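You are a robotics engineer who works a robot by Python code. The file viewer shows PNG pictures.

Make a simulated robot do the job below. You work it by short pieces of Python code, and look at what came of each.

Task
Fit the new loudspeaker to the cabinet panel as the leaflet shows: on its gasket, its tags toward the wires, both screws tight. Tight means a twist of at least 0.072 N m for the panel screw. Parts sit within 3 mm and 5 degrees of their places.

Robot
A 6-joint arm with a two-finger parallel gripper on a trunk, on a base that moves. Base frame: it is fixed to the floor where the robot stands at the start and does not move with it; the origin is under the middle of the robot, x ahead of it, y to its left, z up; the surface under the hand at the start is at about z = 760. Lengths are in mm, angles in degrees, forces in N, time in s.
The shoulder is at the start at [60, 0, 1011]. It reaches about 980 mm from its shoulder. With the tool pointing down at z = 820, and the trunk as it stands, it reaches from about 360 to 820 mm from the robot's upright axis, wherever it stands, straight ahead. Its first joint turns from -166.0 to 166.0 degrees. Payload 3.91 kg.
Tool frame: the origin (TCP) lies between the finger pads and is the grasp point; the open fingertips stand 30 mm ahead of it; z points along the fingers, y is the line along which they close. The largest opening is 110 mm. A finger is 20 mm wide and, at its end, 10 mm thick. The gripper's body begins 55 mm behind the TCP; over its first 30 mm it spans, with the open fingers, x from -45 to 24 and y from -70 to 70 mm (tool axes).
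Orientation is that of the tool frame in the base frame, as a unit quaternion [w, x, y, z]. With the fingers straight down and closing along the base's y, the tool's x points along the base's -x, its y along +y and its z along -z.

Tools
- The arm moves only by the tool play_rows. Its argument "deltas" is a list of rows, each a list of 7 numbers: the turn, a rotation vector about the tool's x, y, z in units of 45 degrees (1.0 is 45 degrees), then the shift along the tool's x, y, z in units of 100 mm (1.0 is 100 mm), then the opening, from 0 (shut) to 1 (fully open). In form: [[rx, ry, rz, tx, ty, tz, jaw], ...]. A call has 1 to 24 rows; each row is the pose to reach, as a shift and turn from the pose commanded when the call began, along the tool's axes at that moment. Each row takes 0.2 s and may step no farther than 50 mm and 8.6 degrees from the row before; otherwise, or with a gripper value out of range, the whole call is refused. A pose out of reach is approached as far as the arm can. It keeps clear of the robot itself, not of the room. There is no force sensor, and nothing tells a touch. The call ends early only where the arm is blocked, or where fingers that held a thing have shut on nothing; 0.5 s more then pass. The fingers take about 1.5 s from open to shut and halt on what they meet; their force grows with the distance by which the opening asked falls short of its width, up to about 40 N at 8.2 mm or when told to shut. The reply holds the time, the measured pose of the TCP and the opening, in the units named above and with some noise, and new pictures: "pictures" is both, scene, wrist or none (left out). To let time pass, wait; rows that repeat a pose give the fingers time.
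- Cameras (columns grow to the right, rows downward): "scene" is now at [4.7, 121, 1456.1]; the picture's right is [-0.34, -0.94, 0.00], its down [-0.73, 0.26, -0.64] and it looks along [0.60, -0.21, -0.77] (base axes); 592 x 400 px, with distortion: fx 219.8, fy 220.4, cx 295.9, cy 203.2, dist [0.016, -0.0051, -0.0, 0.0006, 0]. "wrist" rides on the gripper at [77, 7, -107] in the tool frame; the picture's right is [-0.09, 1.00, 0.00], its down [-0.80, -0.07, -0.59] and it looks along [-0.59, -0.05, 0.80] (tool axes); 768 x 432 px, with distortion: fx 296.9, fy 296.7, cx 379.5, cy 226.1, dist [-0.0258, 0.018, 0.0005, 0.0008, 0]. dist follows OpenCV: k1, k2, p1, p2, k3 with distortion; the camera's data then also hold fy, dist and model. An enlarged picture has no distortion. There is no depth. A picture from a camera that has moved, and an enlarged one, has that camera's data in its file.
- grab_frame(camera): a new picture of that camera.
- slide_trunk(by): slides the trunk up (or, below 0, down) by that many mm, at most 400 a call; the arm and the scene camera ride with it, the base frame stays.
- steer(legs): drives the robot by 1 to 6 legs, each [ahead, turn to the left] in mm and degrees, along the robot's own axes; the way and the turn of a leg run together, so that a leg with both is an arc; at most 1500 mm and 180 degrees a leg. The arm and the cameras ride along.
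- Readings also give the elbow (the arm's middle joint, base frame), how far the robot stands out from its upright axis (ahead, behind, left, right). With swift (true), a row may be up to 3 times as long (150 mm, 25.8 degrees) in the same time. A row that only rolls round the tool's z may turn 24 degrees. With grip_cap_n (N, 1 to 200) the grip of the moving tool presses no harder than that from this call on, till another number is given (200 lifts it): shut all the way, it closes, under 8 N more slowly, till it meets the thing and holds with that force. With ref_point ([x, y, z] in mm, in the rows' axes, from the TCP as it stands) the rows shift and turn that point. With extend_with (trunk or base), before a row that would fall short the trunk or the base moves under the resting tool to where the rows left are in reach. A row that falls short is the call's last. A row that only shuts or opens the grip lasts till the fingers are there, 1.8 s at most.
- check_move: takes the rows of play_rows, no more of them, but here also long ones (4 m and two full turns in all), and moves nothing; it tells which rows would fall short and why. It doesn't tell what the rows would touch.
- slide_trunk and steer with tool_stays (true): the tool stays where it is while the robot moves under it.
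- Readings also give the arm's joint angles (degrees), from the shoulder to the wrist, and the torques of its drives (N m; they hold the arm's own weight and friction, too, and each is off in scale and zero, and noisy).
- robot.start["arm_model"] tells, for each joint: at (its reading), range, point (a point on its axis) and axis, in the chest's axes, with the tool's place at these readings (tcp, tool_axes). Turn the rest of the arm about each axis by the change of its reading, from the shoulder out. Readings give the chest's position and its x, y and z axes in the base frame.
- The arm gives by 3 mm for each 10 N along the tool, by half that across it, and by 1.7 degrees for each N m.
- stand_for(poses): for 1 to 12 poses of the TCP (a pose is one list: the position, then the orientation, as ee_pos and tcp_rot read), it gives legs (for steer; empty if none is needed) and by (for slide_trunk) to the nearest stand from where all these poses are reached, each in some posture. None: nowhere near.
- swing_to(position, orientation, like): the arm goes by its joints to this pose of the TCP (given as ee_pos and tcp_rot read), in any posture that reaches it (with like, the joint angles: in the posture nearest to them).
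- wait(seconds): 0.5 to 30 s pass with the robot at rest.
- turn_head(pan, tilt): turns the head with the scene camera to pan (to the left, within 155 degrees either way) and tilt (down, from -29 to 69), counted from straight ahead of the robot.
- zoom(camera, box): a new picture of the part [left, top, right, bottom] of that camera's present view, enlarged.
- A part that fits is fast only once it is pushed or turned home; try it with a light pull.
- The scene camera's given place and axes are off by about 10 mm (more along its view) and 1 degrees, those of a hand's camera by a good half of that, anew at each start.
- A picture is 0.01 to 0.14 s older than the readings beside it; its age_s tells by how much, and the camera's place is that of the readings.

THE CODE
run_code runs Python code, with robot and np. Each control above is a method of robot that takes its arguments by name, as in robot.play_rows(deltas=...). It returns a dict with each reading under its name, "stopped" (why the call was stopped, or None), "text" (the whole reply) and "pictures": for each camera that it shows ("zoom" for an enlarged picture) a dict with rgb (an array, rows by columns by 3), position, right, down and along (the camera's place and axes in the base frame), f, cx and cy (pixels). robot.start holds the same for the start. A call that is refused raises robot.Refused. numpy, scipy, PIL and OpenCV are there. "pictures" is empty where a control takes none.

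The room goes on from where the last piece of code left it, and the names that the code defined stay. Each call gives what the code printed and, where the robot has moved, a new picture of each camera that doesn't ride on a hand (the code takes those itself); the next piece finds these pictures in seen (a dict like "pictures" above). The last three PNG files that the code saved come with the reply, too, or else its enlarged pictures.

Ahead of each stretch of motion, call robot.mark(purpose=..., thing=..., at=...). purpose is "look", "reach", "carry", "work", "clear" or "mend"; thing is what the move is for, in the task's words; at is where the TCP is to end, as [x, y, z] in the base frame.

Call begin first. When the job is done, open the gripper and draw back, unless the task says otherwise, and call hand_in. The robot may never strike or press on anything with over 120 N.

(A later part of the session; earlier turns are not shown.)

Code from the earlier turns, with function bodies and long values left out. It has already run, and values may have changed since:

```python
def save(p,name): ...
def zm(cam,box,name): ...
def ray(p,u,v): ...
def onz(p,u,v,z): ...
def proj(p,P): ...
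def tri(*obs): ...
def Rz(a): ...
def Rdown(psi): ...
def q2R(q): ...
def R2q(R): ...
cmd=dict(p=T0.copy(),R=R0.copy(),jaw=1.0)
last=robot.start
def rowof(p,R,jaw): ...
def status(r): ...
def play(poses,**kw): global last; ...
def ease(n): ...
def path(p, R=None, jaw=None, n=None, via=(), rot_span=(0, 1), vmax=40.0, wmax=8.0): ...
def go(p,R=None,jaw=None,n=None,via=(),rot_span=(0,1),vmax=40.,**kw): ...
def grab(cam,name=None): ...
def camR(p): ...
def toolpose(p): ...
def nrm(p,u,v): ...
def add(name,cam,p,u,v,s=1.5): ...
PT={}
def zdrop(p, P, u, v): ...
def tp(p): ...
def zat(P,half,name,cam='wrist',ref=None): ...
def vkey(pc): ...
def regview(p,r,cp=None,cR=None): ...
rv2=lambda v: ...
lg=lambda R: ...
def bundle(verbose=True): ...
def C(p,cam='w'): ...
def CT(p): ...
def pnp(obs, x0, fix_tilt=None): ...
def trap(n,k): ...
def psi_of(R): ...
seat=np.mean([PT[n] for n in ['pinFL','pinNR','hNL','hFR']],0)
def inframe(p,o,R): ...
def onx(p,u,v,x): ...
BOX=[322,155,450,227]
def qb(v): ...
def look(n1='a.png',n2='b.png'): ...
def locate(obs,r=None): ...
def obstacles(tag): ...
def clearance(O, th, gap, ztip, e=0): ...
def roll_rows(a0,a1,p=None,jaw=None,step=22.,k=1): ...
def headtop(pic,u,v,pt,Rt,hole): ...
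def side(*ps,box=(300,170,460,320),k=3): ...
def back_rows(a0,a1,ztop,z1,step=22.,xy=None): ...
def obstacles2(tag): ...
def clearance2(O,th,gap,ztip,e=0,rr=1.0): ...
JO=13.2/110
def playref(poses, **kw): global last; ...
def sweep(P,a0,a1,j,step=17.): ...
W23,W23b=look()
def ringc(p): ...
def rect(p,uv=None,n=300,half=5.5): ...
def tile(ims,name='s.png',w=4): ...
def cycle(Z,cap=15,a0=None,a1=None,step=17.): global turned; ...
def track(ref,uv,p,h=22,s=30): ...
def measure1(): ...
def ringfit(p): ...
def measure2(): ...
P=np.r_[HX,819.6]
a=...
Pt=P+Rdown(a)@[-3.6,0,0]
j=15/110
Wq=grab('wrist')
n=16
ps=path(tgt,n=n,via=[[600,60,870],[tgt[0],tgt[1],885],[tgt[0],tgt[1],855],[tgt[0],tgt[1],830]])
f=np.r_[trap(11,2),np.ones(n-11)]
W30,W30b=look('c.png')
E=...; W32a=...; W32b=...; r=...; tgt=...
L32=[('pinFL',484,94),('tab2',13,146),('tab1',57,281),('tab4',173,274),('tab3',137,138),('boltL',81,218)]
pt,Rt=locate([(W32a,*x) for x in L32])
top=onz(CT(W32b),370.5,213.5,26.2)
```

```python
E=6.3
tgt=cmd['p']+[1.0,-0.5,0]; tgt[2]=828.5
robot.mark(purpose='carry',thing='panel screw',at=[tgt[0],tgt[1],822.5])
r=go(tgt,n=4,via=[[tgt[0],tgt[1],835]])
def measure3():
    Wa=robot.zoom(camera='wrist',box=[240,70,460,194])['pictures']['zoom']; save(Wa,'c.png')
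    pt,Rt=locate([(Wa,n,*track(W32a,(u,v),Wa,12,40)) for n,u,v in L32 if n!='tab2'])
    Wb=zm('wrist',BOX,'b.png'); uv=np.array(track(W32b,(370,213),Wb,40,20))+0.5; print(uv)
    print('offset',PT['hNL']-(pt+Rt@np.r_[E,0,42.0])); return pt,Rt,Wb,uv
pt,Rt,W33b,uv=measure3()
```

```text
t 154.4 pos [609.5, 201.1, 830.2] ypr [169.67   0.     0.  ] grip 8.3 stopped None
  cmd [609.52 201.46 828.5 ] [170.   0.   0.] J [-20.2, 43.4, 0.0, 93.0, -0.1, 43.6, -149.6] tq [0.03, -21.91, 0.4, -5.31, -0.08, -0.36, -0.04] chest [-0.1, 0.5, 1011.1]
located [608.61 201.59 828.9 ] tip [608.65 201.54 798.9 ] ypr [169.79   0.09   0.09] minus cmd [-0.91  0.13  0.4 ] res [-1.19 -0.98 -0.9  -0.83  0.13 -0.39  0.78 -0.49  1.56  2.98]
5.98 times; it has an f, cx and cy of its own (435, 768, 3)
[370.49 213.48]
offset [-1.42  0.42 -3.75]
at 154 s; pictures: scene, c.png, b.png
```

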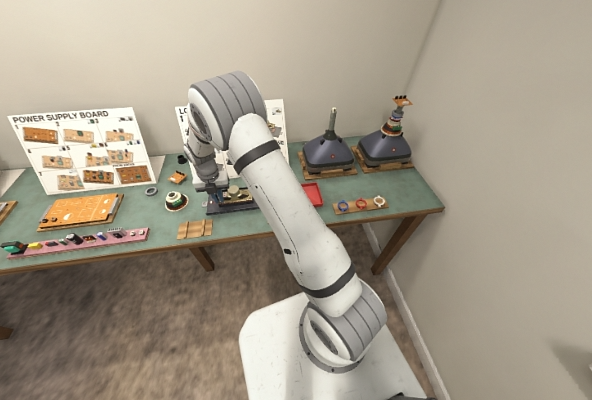

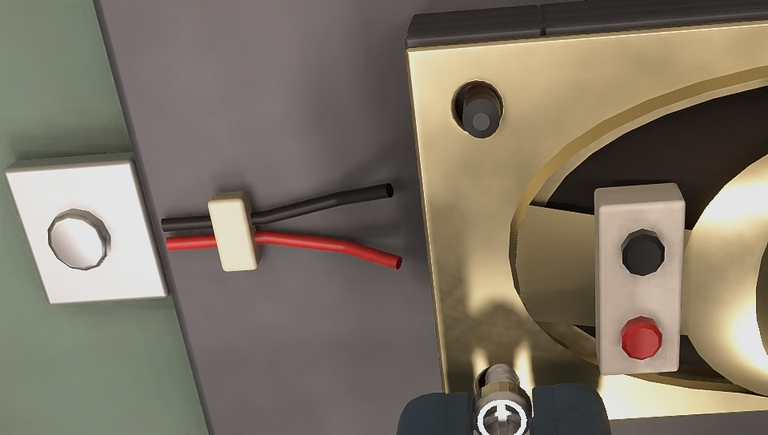

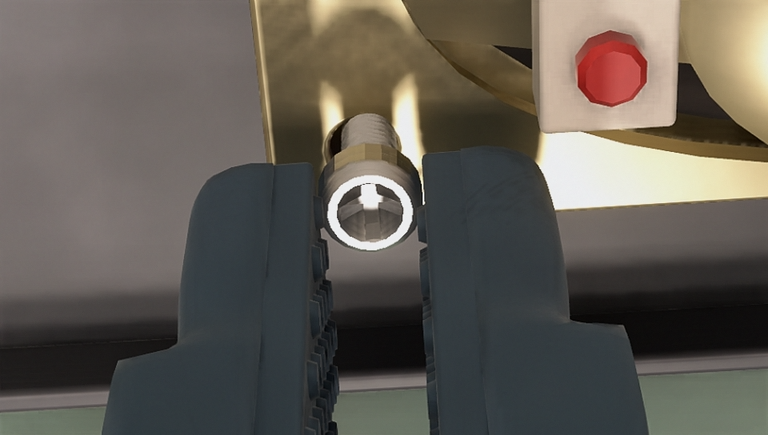

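```python
tgt=cmd['p']+[-1.4,0.45,0]; tgt[2]=822.2
robot.mark(purpose='carry',thing='panel screw',at=tgt.tolist())
r=go(tgt,n=4,via=[[tgt[0],tgt[1],828]])
Wa=zm('wrist',[240,70,460,194],'c.png')
def measure3():
    Wa=robot.zoom(camera='wrist',box=[240,70,460,194])['pictures']['zoom']; save(Wa,'c.png')
    pt,Rt=locate([(Wa,n,*track(W32a,(u,v),Wa,12 if n!='boltL' else 36,55)) for n,u,v in L32 if n!='tab2'])
    Wb=zm('wrist',BOX,'b.png'); uv=np.array(track(W32b,(370,213),Wb,40,20))+0.5; print(uv)
    print('offset',PT['hNL']-(pt+Rt@np.r_[E,0,42.0])); headtop(Wb,*uv,pt,Rt,'hNL'); return pt,Rt,Wb,uv
pt,Rt,W34b,uv=measure3()
```

```text
t 155.3 pos [609.2, 201.2, 830.0] ypr [169.79   0.45  -0.15] grip 8.3 stopped None
  cmd [608.12 201.91 822.2 ] [170.   0.   0.] J [-20.3, 43.4, 0.0, 93.2, -0.3, 43.1, -149.3] tq [-1.07, -16.75, 0.72, -2.13, 0.08, -0.28, -0.06] chest [-0.9, -0.2, 1012.5]
3.46 times; it has an f, cx and cy of its own (435, 768, 3)
located [608.54 201.56 828.95] tip [608.8  201.51 798.95] ypr [169.8    0.51  -0.  ] minus cmd [ 0.42 -0.35  6.75] res [-1.32  0.12 -0.73 -0.53  0.23 -0.11  0.87 -0.2   1.39  0.59]
5.98 times; it has an f, cx and cy of its own (435, 768, 3)
[370.46 213.56]
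offset [-1.67  0.45 -3.85]
head top [613.43 200.79 799.92] in tool [ 4.69 -0.11 29.07]
at 155 s; pictures: scene, c.png, b.png
```

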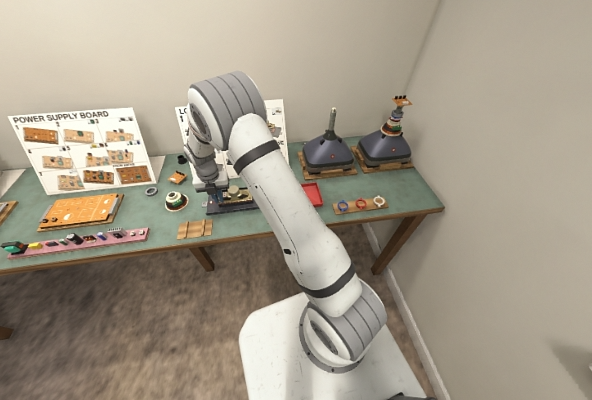

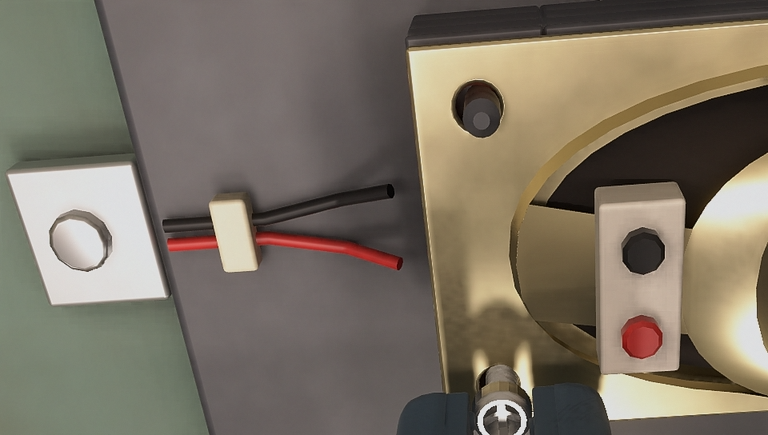

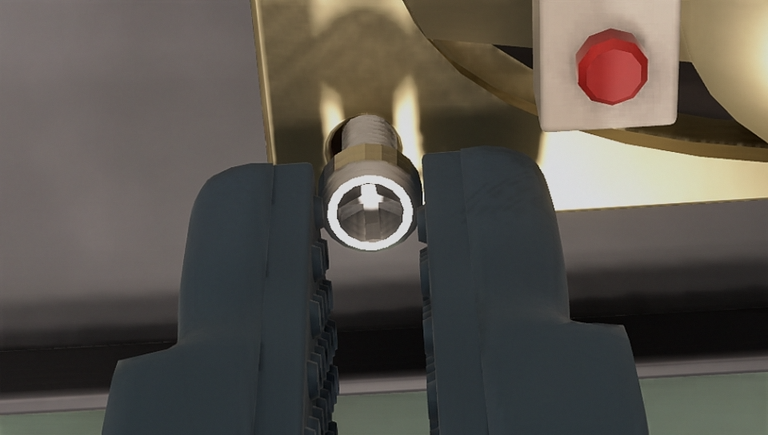

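```python
tgt=cmd['p']+[0,0.35,0]; tgt[2]=830.0
robot.mark(purpose='mend',thing='panel screw',at=tgt.tolist())
r=go(tgt,n=3)
pt,Rt,W35b,uv=measure3()
```

```text
t 156.3 pos [607.9, 202.5, 830.9] ypr [169.9    0.11  -0.01] grip 8.3 stopped None
  cmd [608.12 202.26 830.  ] [170.   0.   0.] J [-20.3, 43.1, 0.0, 93.3, -0.1, 43.5, -149.4] tq [0.03, -23.95, 0.52, -6.06, 0.04, 0.01, -0.07] chest [0.1, 0.2, 1011.2]
located [607.29 202.31 829.36] tip [607.31 202.28 799.36] ypr [169.9    0.04   0.05] minus cmd [-0.83  0.05 -0.64] res [-1.2   0.2  -0.82 -0.67  0.19 -0.24  0.94 -0.34  1.43  0.29]
5.98 times; it has an f, cx and cy of its own (435, 768, 3)
[370.27 214.84]
offset [-0.08 -0.34 -4.21]
head top [613.53 201.21 803.4 ] in tool [ 6.32 -0.03 25.96]
at 156 s; pictures: scene, c.png, b.png
```

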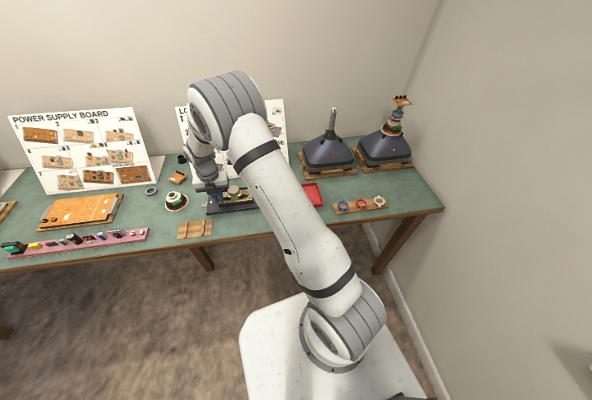

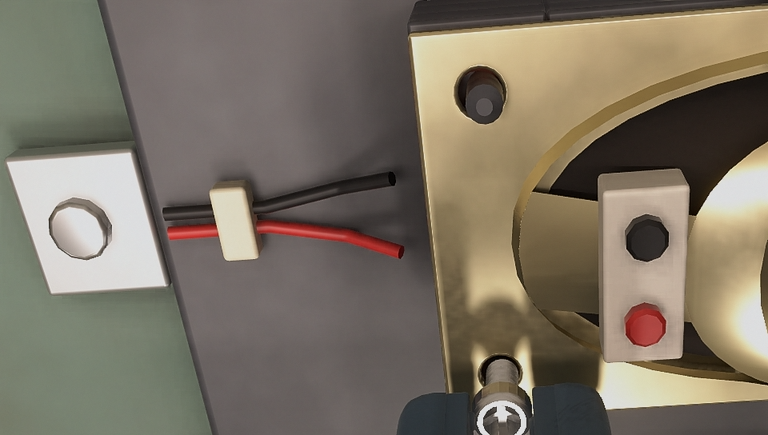

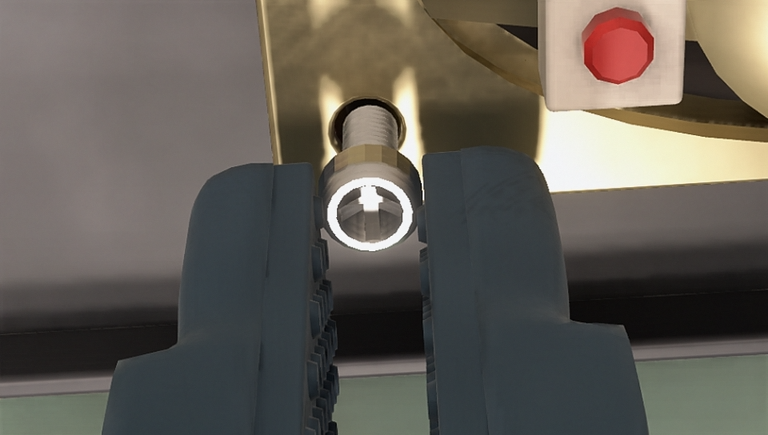

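```python
tgt=cmd['p']+[-0.4,0,0]; tgt[2]=822.5
robot.mark(purpose='carry',thing='panel screw',at=tgt.tolist())
r=go(tgt,n=4)
pt,Rt,W36b,uv=measure3()
```

```text
t 157.2 pos [608.2, 201.8, 823.2] ypr [169.9   0.    0. ] grip 8.3 stopped None
  cmd [607.72 202.26 822.5 ] [170.   0.   0.] J [-20.3, 43.7, 0.0, 93.5, 0.0, 42.8, -149.5] tq [-0.03, -23.29, 0.81, -5.92, 0.05, -0.12, -0.1] chest [0.2, 0.3, 1011.3]
located [606.95 202.08 822.45] tip [606.97 202.08 792.45] ypr [169.79   0.05  -0.  ] minus cmd [-0.77 -0.18 -0.05] res [-0.95 -0.74 -0.94 -0.13  0.19  0.25  0.69 -0.09  1.6   1.01]
5.98 times; it has an f, cx and cy of its own (435, 768, 3)
[370.43 213.37]
offset [ 0.26 -0.14  2.71]
head top [613.46 200.9  796.73] in tool [ 6.6   0.01 25.72]
at 157 s; pictures: scene, c.png, b.png
```

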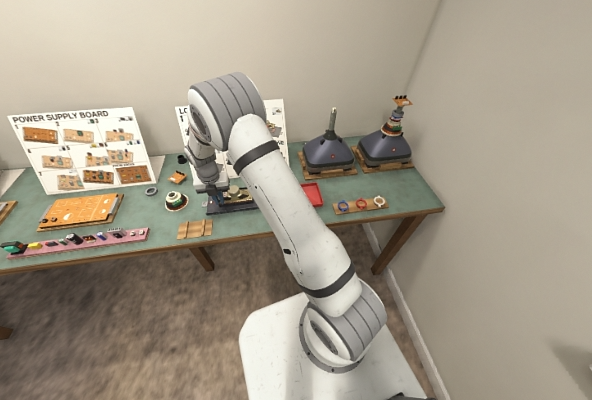

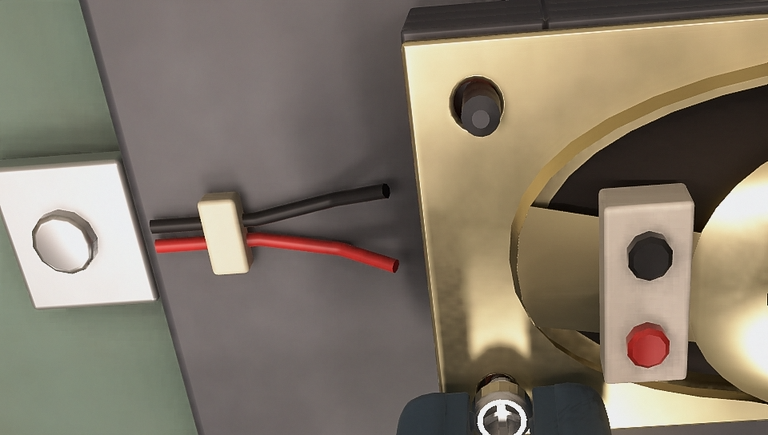

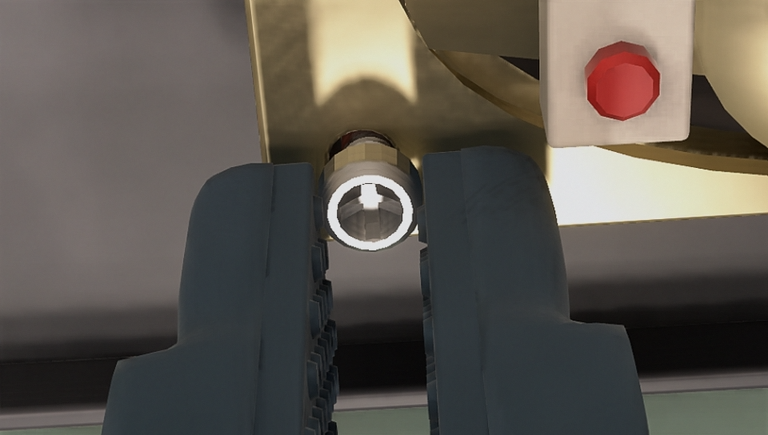

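```python
E=6.4; HX=np.array([613.95,200.95]); A0,A1=170.,74.
P=np.r_[HX,821.0]
robot.mark(purpose='work',thing='panel screw',at=(P-Rdown(A1)@[E,0,0]).tolist())
r=playref([(P,A0,0.0)]+sweep(P,A0,A1,0.0)); turned=96
W37,W37b=look('a.png'); W37a=zm('wrist',[220,150,420,263],'b.png'); crops=[W37b]
r=playref([(P+[0,0,2],A1,0.0),(P+[0,0,4],A1,0.0)])
W38a=zm('wrist',[220,150,420,263],'c.png'); tp(W38a)
```

```text
t 159.2 pos [616.0, 208.1, 823.3] cmd [615.71 207.1  821.  ] psi 74.06 grip 8.3 tq [-0.32, -20.8, 0.8, -4.19, 0.05, 0.19, -0.08] None
tool [614.53 206.06 822.1 ] [74.21  0.23 -0.03] tip [614.51 205.94 792.1 ]
5.98 times; it has an f, cx and cy of its own (435, 768, 3)
3.81 times; it has an f, cx and cy of its own (435, 768, 3)
t 159.9 pos [616.0, 208.1, 823.3] cmd [615.71 207.1  825.  ] psi 74.06 grip 8.3 tq [-1.08, -26.17, 0.58, -5.2, 0.26, 0.69, -0.13] None
3.81 times; it has an f, cx and cy of its own (435, 768, 3)
tool [614.55 206.04 822.09] [74.18  0.23 -0.02] tip [614.52 205.92 792.09]
at 160 s; pictures: scene, a.png, b.png, c.png
```

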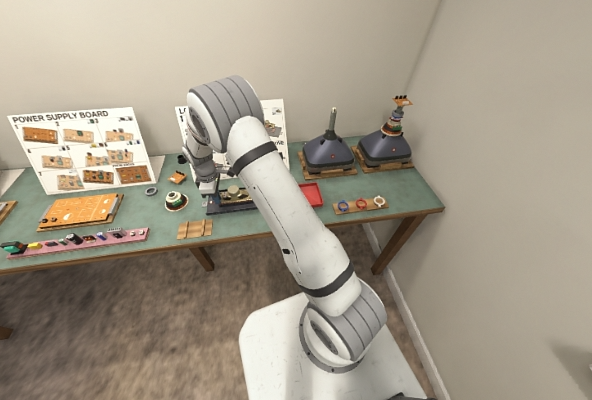

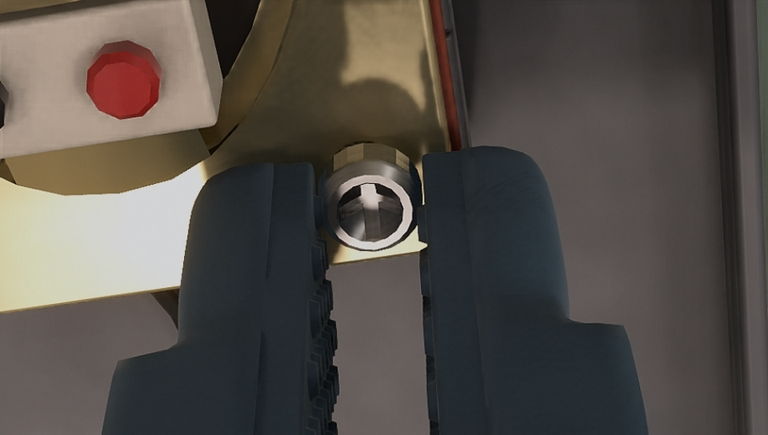

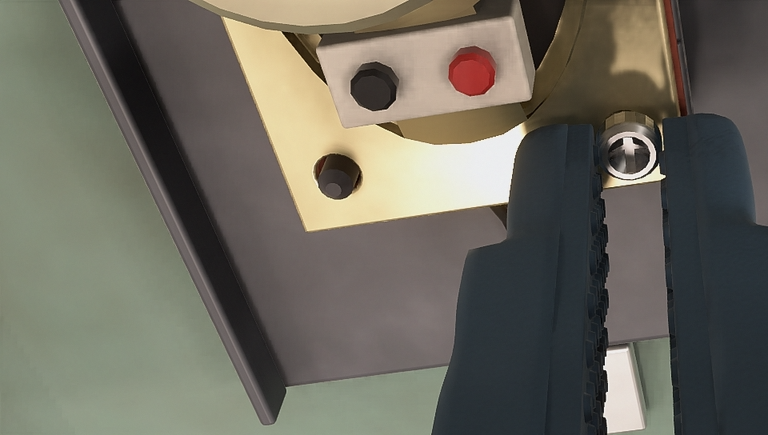

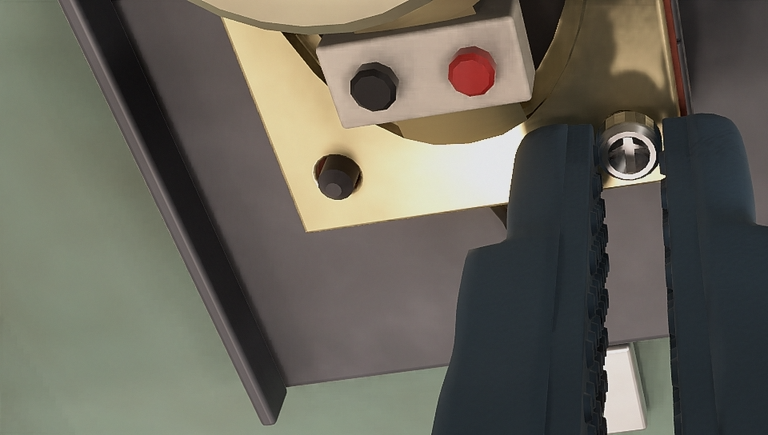

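```python
def ringc(p): return np.array(track(W37b,(370,213),p,44,40))
def height2():
    Wa=robot.zoom(camera='wrist',box=[220,150,420,263])['pictures']['zoom']; save(Wa,'c.png'); Wb=crops[-1]
    pt,Rt=toolpose(Wa); z=(pt[2]+last['ee_pos'][2]+cmd['p'][2])/3
    o,d=ray(CT(Wa),*track(W37a,(333,190),Wa,16,50)); o=Rt@o; d=Rt@d; pin=o+d*(PT['pinFL'][2]-z-o[2])/d[2]
    pt=PT['pinFL']-pin; return headtop(Wb,*(ringc(Wb)+0.5),pt,Rt,'hNL')
height2()
A0,A1=171.,73.
for i in range(8):
    ok=cycle(822.6-0.21*i); h_=height2()
    if not ok: break
print(turned)
tile([rect(p) for p in crops[-9:]],w=5); save(crops[-1],'a.png')
```

```text
head top [613.02 200.97 797.03] in tool [ 6.17 -0.02 26.46]
t 164.6 pos [614.6, 207.2, 822.7] cmd [615.82 207.07 822.6 ] psi 73.08 grip 8.5 tq [0.26, -25.64, 0.73, -6.88, -0.09, -0.14, -0.1] None
tool [614.78 206.55 822.44] [73.1   0.17  0.23] tip [614.64 206.5  792.44]
head top [612.85 201.04 796.85] in tool [ 5.95 -0.   25.75]
t 169.3 pos [614.6, 207.3, 823.0] cmd [615.82 207.07 822.39] psi 72.59 grip 8.5 tq [-1.44, -25.28, 0.68, -5.44, 0.1, 0.22, -0.12] None
tool [615.01 207.55 821.44] [72.65  0.05 -0.11] tip [615.06 207.51 791.44]
head top [613.05 200.97 796.66] in tool [ 6.42 -0.01 25.62]
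t 174.3 pos [614.3, 206.7, 822.3] cmd [615.82 207.07 822.18] psi 72.85 grip 8.5 tq [-1.08, -25.13, 0.21, -4.97, 0.1, 0.34, -0.14] None
tool [614.33 207.92 819.84] [73.01 -0.01 -0.18] tip [614.42 207.9  789.84]
head top [613.08 200.96 796.56] in tool [ 5.97 -0.01 24.88]
t 179.3 pos [614.7, 207.2, 822.7] cmd [615.82 207.07 821.97] psi 73.01 grip 7.9 tq [0.37, -25.84, 0.58, -7.01, -0.23, -0.27, -0.12] None
tool [614.72 207.6  822.21] [73.01  0.12  0.23] tip [614.58 207.57 792.21]
head top [612.97 200.99 796.09] in tool [ 6.08  0.   26.22]
t 184.0 pos [614.6, 207.0, 823.1] cmd [615.82 207.07 821.76] psi 73.17 grip 8.2 tq [-0.8, -25.41, 0.78, -6.57, 0.0, 0.15, -0.01] None
tool [615.4  207.04 822.  ] [73.08 -0.03  0.29] tip [615.26 207.1  792.  ]
head top [613.11 200.94 796.09] in tool [ 6.34 -0.   26.19]
t 188.8 pos [614.9, 207.6, 822.8] cmd [615.82 207.07 821.55] psi 72.91 grip 8.2 tq [1.07, -23.48, 0.43, -6.31, -0.2, -0.13, -0.12] None
tool [613.81 206.66 822.15] [72.98  0.05 -0.06] tip [613.84 206.63 792.15]
head top [613.19 200.92 795.94] in tool [ 6.56  0.02 26.23]
t 193.4 pos [614.9, 207.2, 822.4] cmd [615.82 207.07 821.34] psi 72.59 grip 8.3 tq [-2.03, -24.9, 0.55, -6.84, 0.58, -0.19, -0.14] None
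tool [614.81 206.81 821.15] [72.5   0.4   0.17] tip [614.66 206.64 791.15]
head top [613.23 200.9  796.23] in tool [ 6.3   0.02 25.44]
t 198.0 pos [615.9, 207.4, 822.2] cmd [615.82 207.07 821.13] psi 72.91 grip 8.2 tq [-2.16, -25.5, 0.6, -5.91, 0.41, -0.11, -0.09] None
tool [614.79 206.44 820.94] [72.81  0.21 -0.15] tip [614.83 206.31 790.94]
head top [613.16 200.93 795.52] in tool [ 6.29 -0.   25.93]
880.0
at 198 s; pictures: scene, c.png, s.png, a.png
```

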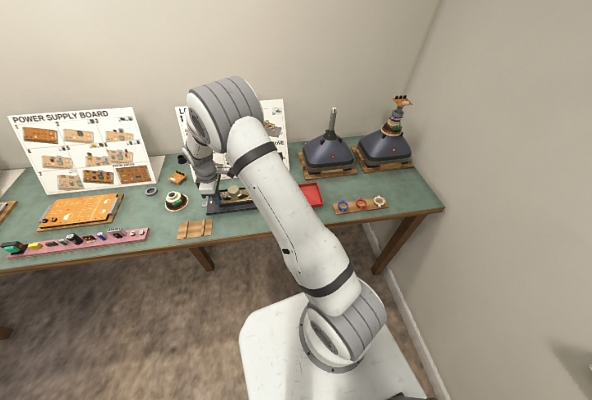

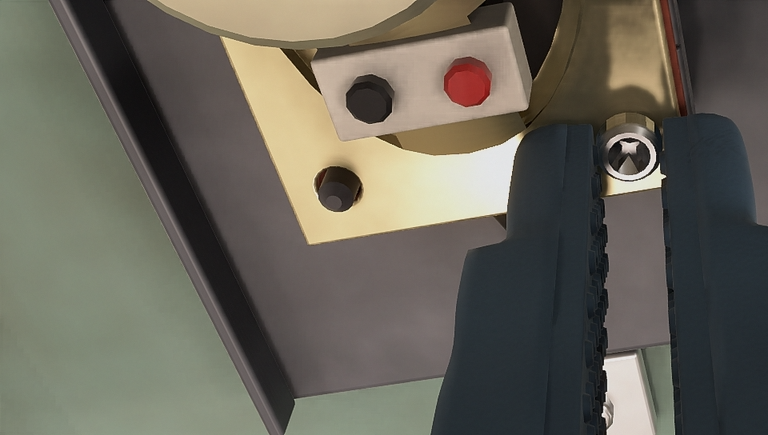

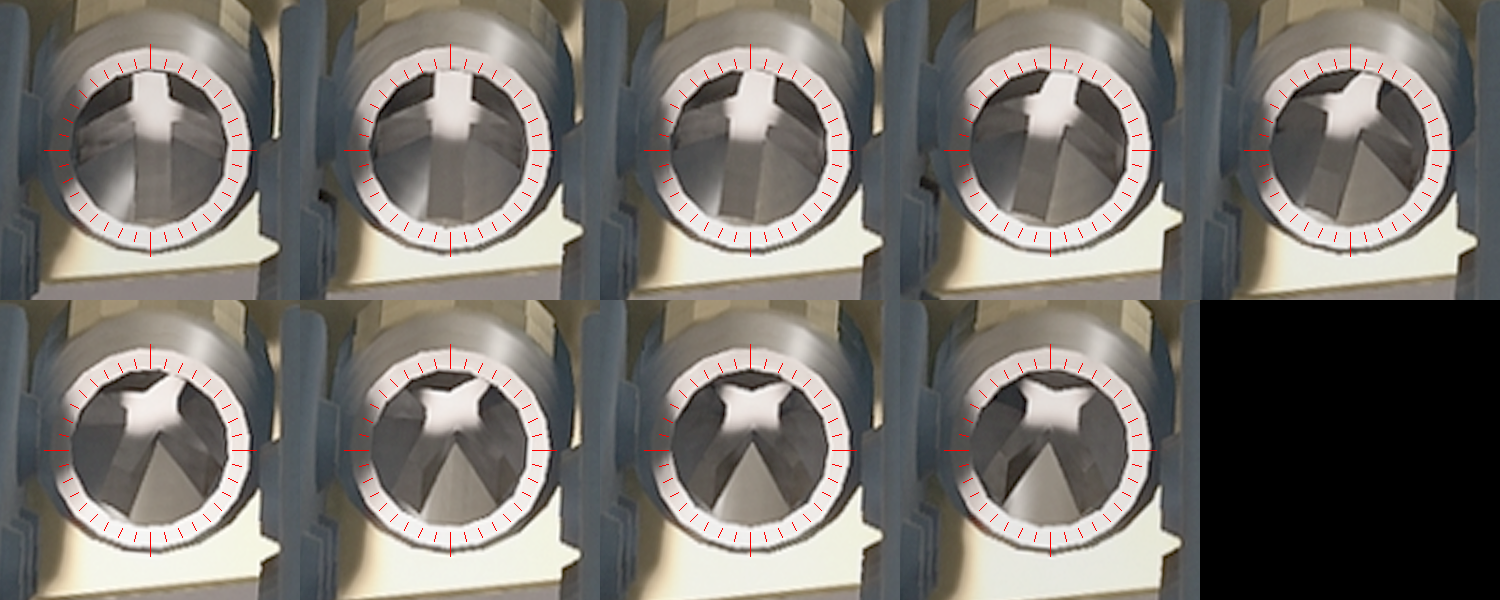

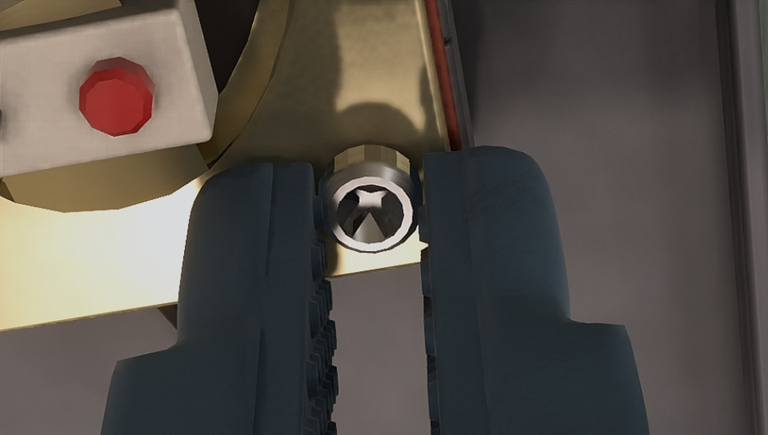

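```python
A0,A1=169.,75.
for i in range(9):
    ok=cycle(max(819.7,821.1-0.2*i)); h_=height2()
    if not ok: break
print(turned)
tile([rect(p) for p in crops[-10:]],w=5); save(crops[-1],'a.png')
```

```text
t 202.6 pos [615.9, 207.9, 822.6] cmd [615.61 207.13 821.1 ] psi 74.63 grip 8.2 tq [-1.15, -23.52, 0.55, -4.54, 0.14, 0.35, 0.0] None
tool [614.69 207.83 822.25] [74.6   0.27 -0.13] tip [614.72 207.67 792.25]
head top [613.09 200.94 795.2 ] in tool [ 6.6  -0.01 26.81]
t 207.3 pos [615.8, 207.4, 821.8] cmd [615.61 207.13 820.9 ] psi 74.89 grip 8.3 tq [-0.1, -25.55, 0.85, -6.04, 0.16, 0.15, -0.1] None
tool [614.5  206.93 821.87] [74.86  0.31  0.18] tip [614.37 206.8  791.87]
head top [613.02 200.96 795.  ] in tool [ 5.84 -0.02 26.55]
t 211.9 pos [615.8, 207.5, 822.2] cmd [615.61 207.13 820.7 ] psi 74.73 grip 8.1 tq [1.62, -25.35, 0.41, -5.35, -0.3, 0.2, -0.08] None
tool [615.01 207.17 821.15] [74.84  0.17  0.17] tip [614.9  207.1  791.15]
head top [613.17 200.91 794.75] in tool [ 6.34 -0.02 26.62]
t 216.9 pos [615.4, 206.0, 821.8] cmd [615.61 207.13 820.5 ] psi 74.89 grip 8.1 tq [-1.23, -25.51, 0.47, -5.94, 0.52, -0.29, -0.12] None
tool [613.62 205.68 820.66] [75.09  0.32  0.11] tip [613.52 205.53 790.66]
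head top [613.19 200.9  794.53] in tool [ 5.41 -0.05 26.49]
t 222.3 pos [614.8, 206.3, 821.3] cmd [615.61 207.13 820.3 ] psi 75.05 grip 8.2 tq [-0.11, -22.2, 0.68, -5.11, -0.03, -0.21, -0.13] None
tool [614.85 208.09 819.44] [74.98  0.04  0.02] tip [614.83 208.07 789.44]
head top [613.46 200.81 794.41] in tool [ 6.88  0.03 25.94]
t 227.2 pos [614.9, 206.9, 819.9] cmd [615.61 207.13 820.1 ] psi 74.89 grip 8.3 tq [-0.58, -22.76, 0.59, -4.88, 0.24, 0.38, -0.05] None
tool [613.47 207.73 819.31] [75.    0.14  0.03] tip [613.44 207.66 789.31]
head top [613.2  200.9  794.14] in tool [ 6.38 -0.02 25.65]
t 232.2 pos [614.8, 206.9, 819.9] cmd [615.61 207.13 819.9 ] psi 74.73 grip 8.3 tq [-1.61, -23.77, 0.35, -4.12, 0.29, 0.41, -0.05] None
tool [615.5  206.98 818.63] [74.63  0.05 -0.03] tip [615.51 206.95 788.63]
head top [613.3  200.87 794.12] in tool [ 6.64  0.   25.37]
t 236.8 pos [614.6, 206.5, 820.0] cmd [615.61 207.13 819.7 ] psi 75.05 grip 8.3 tq [-1.22, -23.59, 0.71, -4.57, 0.04, 0.34, -0.1] None
tool [613.89 206.42 820.11] [75.06 -0.07 -0.19] tip [613.99 206.43 790.11]
head top [613.19 200.91 793.76] in tool [ 5.99 -0.02 26.17]
t 241.6 pos [615.0, 207.1, 819.9] cmd [615.61 207.13 819.7 ] psi 74.56 grip 8.2 tq [1.55, -23.29, 0.66, -4.63, -0.29, 0.38, -0.1] None
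tool [614.77 207.91 819.02] [74.67 -0.23 -0.02] tip [614.81 208.03 789.02]
head top [613.24 200.89 793.58] in tool [ 6.91  0.02 25.93]
1726.0
at 242 s; pictures: scene, c.png, s.png, a.png
```

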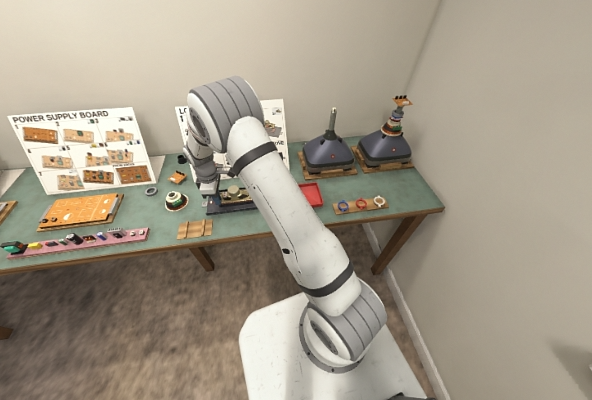

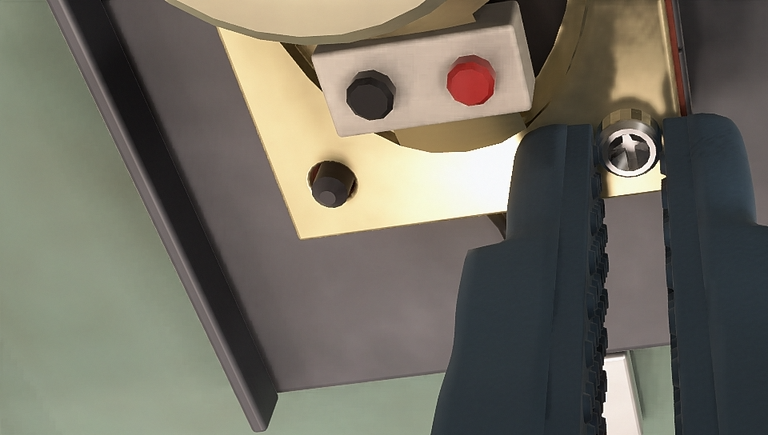

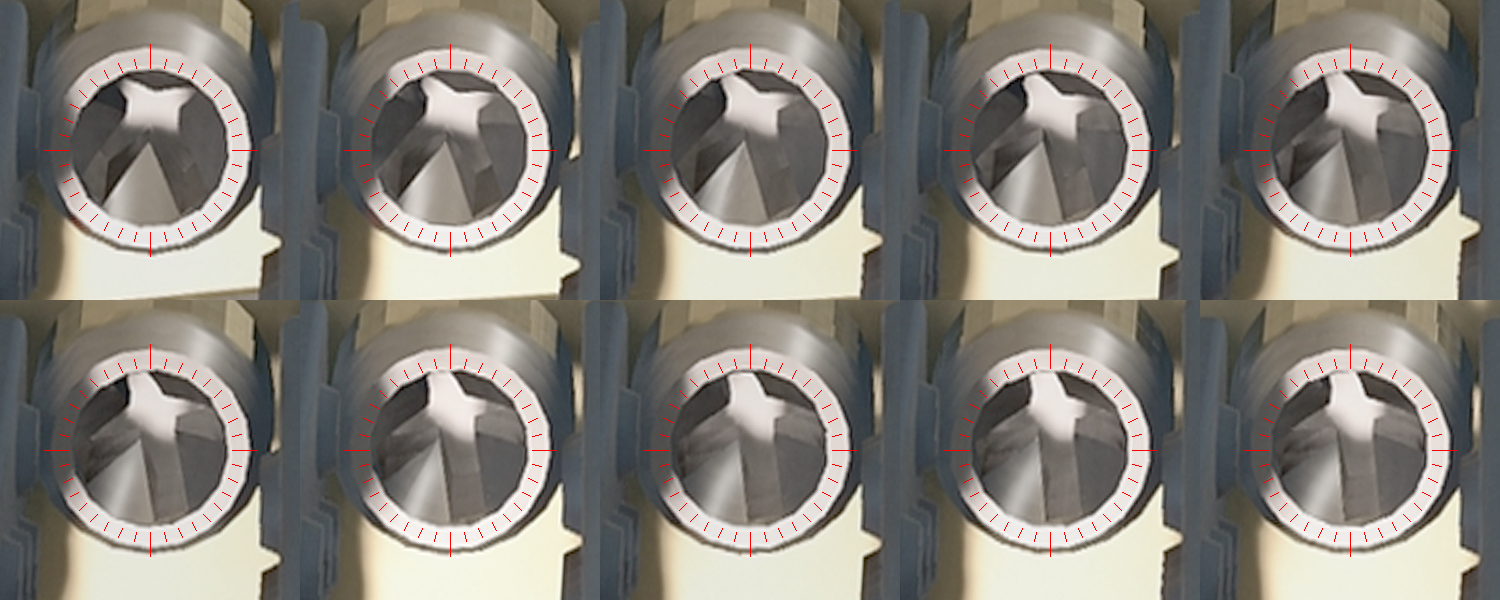

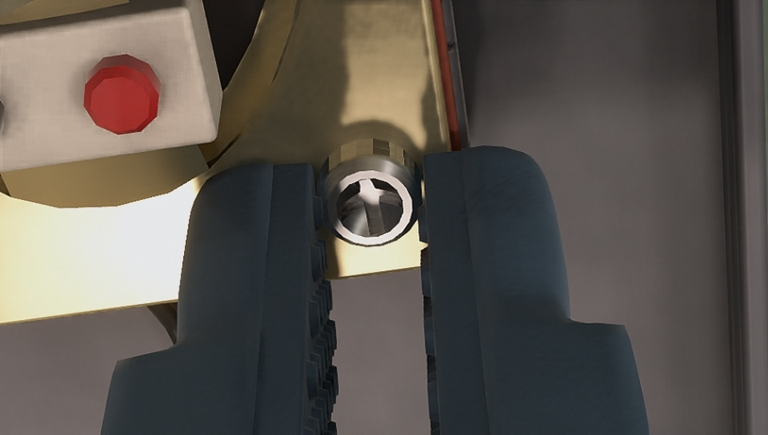

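```python
ok=cycle(819.7,cap=28,a0=169.,a1=75.,step=14); height2(); print(turned)
tile([rect(p) for p in crops[-3:]],w=5); save(crops[-1],'a.png')
```

```text
t 246.4 pos [615.1, 207.3, 819.9] cmd [615.61 207.13 819.7 ] psi 74.89 grip 7.9 tq [0.87, -23.72, 0.65, -6.13, -0.12, -0.09, -0.02] None
tool [615.62 207.47 819.93] [74.88  0.12  0.15] tip [615.53 207.43 789.93]
head top [613.16 200.92 793.24] in tool [ 6.66  0.01 26.62]
1820.0
at 246 s; pictures: scene, c.png, s.png, a.png
```

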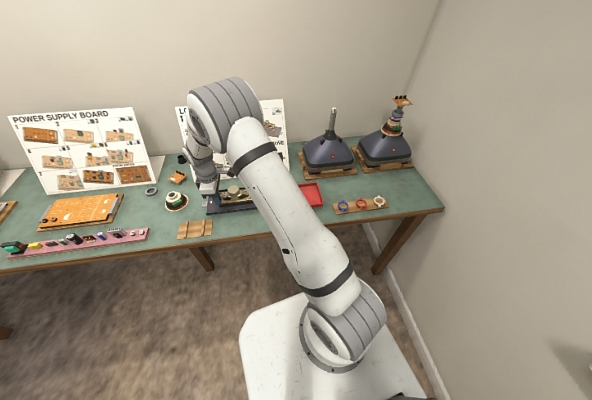

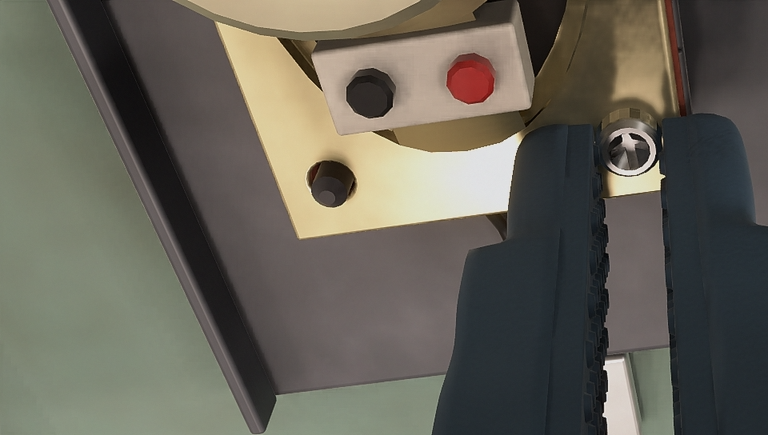

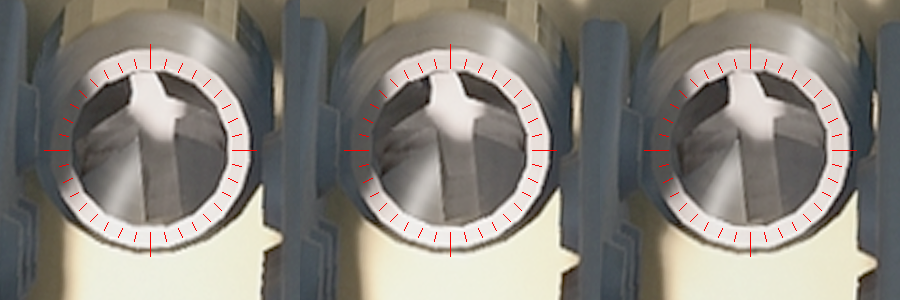

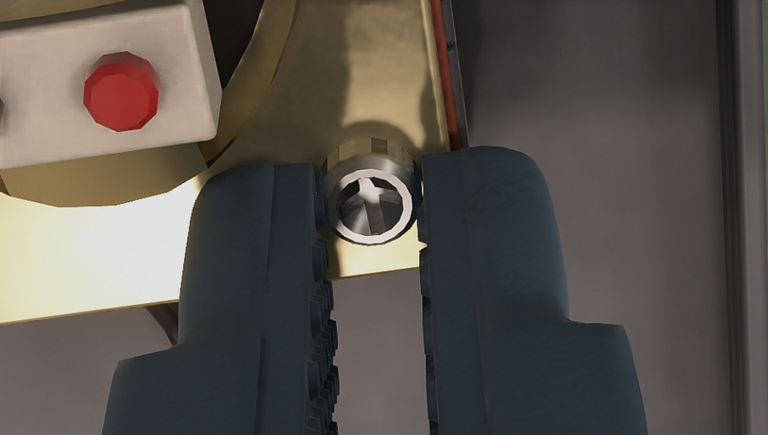

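```python
ok=cycle(819.5,cap=30,a0=125.,a1=75.,step=8.4); height2(); print(turned)
tile([rect(p) for p in crops[-3:]],w=5); save(crops[-1],'a.png')
```

```text
t 250.5 pos [614.9, 206.9, 819.8] cmd [615.61 207.13 819.5 ] psi 75.05 grip 8.1 tq [-0.1, -23.14, 0.48, -5.42, 0.13, 0.21, -0.01] None
tool [615.47 206.92 819.89] [75.11 -0.08  0.12] tip [615.41 206.97 789.89]
head top [613.18 200.91 793.1 ] in tool [ 6.27 -0.02 26.62]
1870.0
at 250 s; pictures: scene, c.png, s.png, a.png
```

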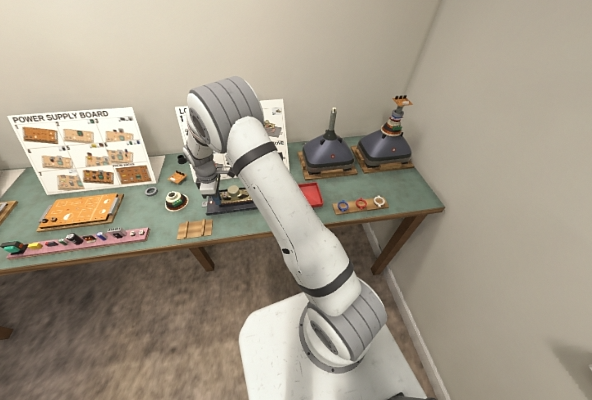

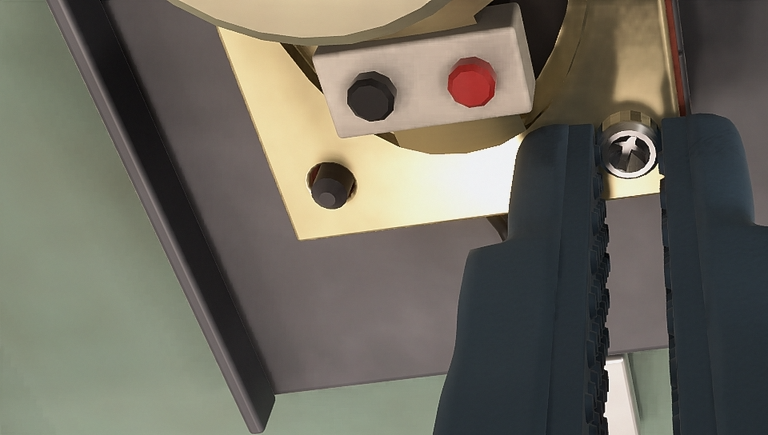

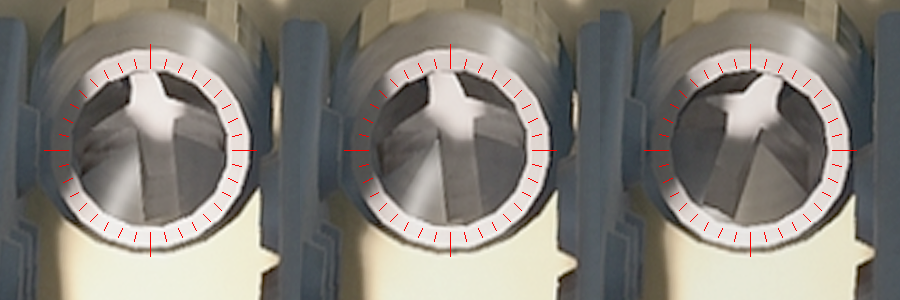

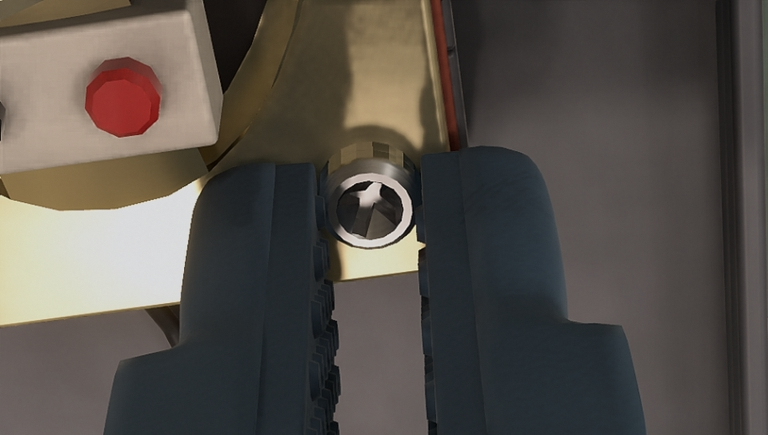

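```python
ok=cycle(819.5,cap=30,a0=110.,a1=75.,step=8.4); height2(); print(turned)
tile([rect(p) for p in crops[-3:]],w=5); save(crops[-1],'a.png')
```

```text
t 254.3 pos [615.7, 208.4, 820.0] cmd [615.61 207.13 819.5 ] psi 75.05 grip 7.9 tq [1.1, -23.83, 0.58, -4.5, -0.45, 0.36, -0.01] None
tool [614.57 206.9  819.3 ] [74.98 -0.16  0.13] tip [614.53 206.99 789.3 ]
head top [613.19 200.9  793.22] in tool [ 7.18  0.03 26.36]
1905.0
at 254 s; pictures: scene, c.png, s.png, a.png
```

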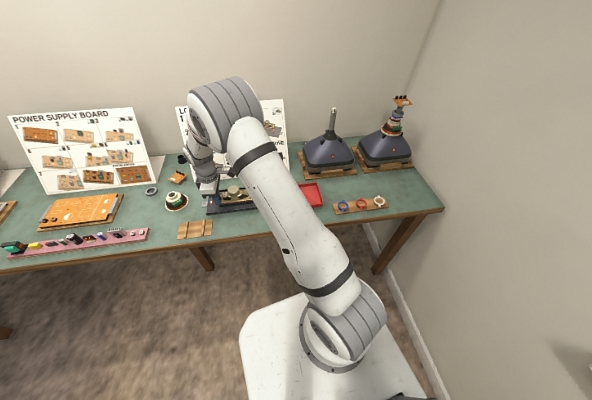

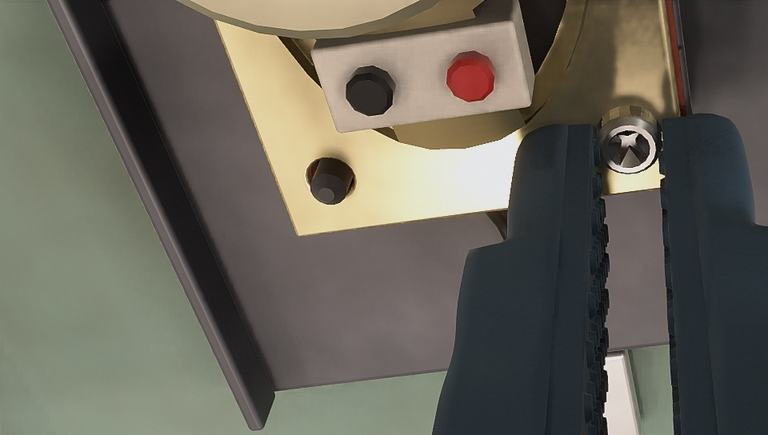

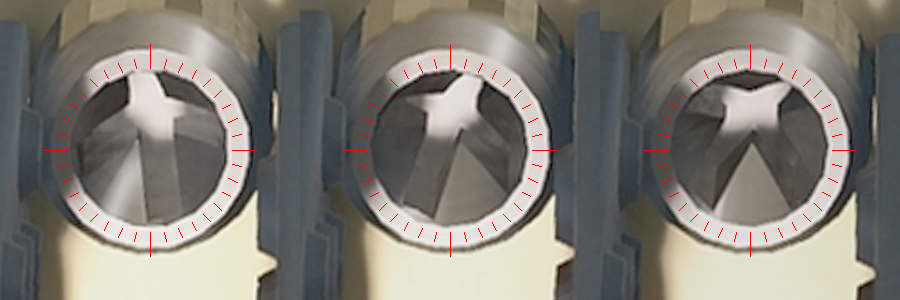

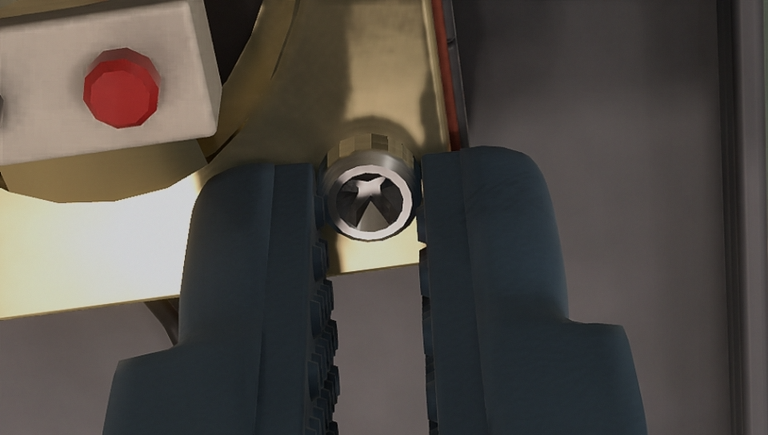

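```python
p0=cmd['p'].copy(); j=14/110
E=-6.5; HX=np.array([633.3,80.9]); P=np.r_[HX,819.8]; tgt=P-Rdown(112)@[E,0,0]
n=16; ps=path(tgt,n=n,via=[p0+[0,0,50],p0+[0,0,68],p0+[0,0,68],tgt+[0,0,68],tgt+[0,0,68],tgt+[0,0,50]])
f=np.r_[np.zeros(3),trap(9,2),np.ones(4)]
for Pp,_,_ in ps:
    d=np.linalg.norm(Pp[:2]-seat[:2]); assert d>48 or Pp[2]-30>838,(Pp,d)
robot.mark(purpose='reach',thing='panel screw',at=tgt.tolist())
r=play([(p0,cmd['R'],JO)]+[(Pp,Rdown(75+37*ff),JO) for (Pp,_,_),ff in zip(ps,f)])
W40,W40b=look('a.png'); save(W40,'b.png')
```

```text
t 258.3 pos [634.6, 75.1, 819.5] ypr [112.18  -0.16  -0.03] grip 13.0 stopped None
  cmd [635.73  74.87 819.8 ] [112.   0.   0.] J [-7.4, 43.7, 0.0, 94.2, 0.3, 42.2, -104.9] tq [0.01, -23.68, 0.68, -6.09, -0.05, -0.13, -0.05] chest [0.3, 0.3, 1011.3]
tool [634.17  73.72 819.63] [112.12  -0.1    0.03] tip [634.13  73.77 789.63]
5.98 times; it has an f, cx and cy of its own (435, 768, 3)
at 258 s; pictures: scene, a.png, b.png
```

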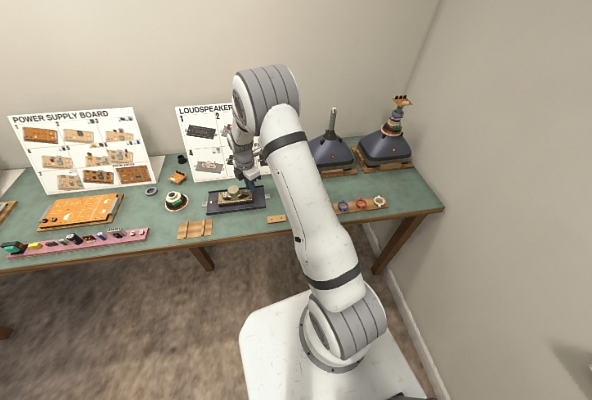

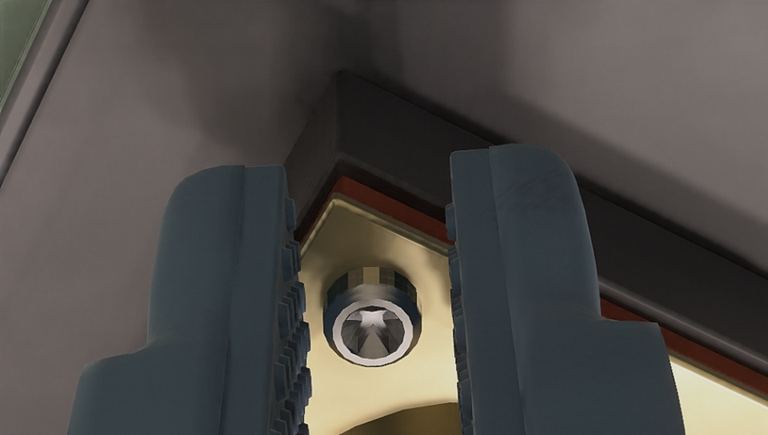

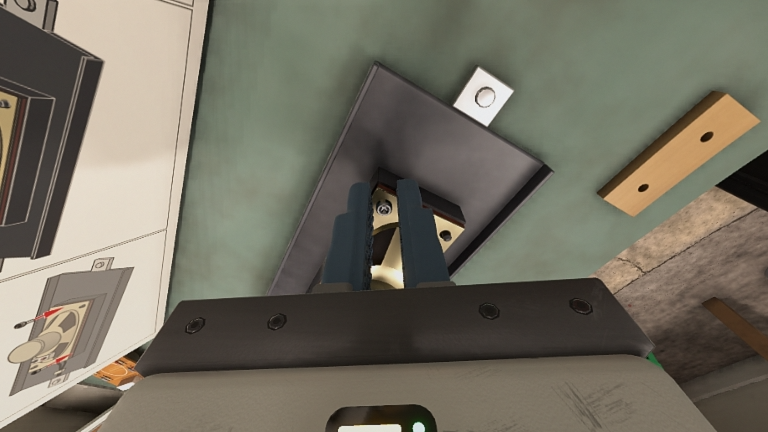

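```python
P=np.r_[633.5,81.0,819.6]
robot.mark(purpose='work',thing='panel screw',at=(P-Rdown(77)@[E,0,0]).tolist())
r=playref([(P,112.,JO),(P,112.,0.0)]+sweep(P,112.,77.,0.0,8.4),grip_cap_n=30)
W41,W41b=look('a.png')
tile([rect(W40b,(372,333)),rect(W41b,tuple(track(W23b,(381,338),W41b,40)))])
```

```text
t 260.7 pos [632.3, 74.8, 819.8] cmd [632.04  74.67 819.6 ] psi 76.93 grip 7.9 tq [-0.92, -22.88, 0.59, -4.17, 0.06, 0.36, -0.06] None
tool [630.68  73.52 819.88] [77.01  0.01 -0.03] tip [630.7   73.5  789.88]
5.98 times; it has an f, cx and cy of its own (435, 768, 3)
at 261 s; pictures: scene, a.png, s.png
```

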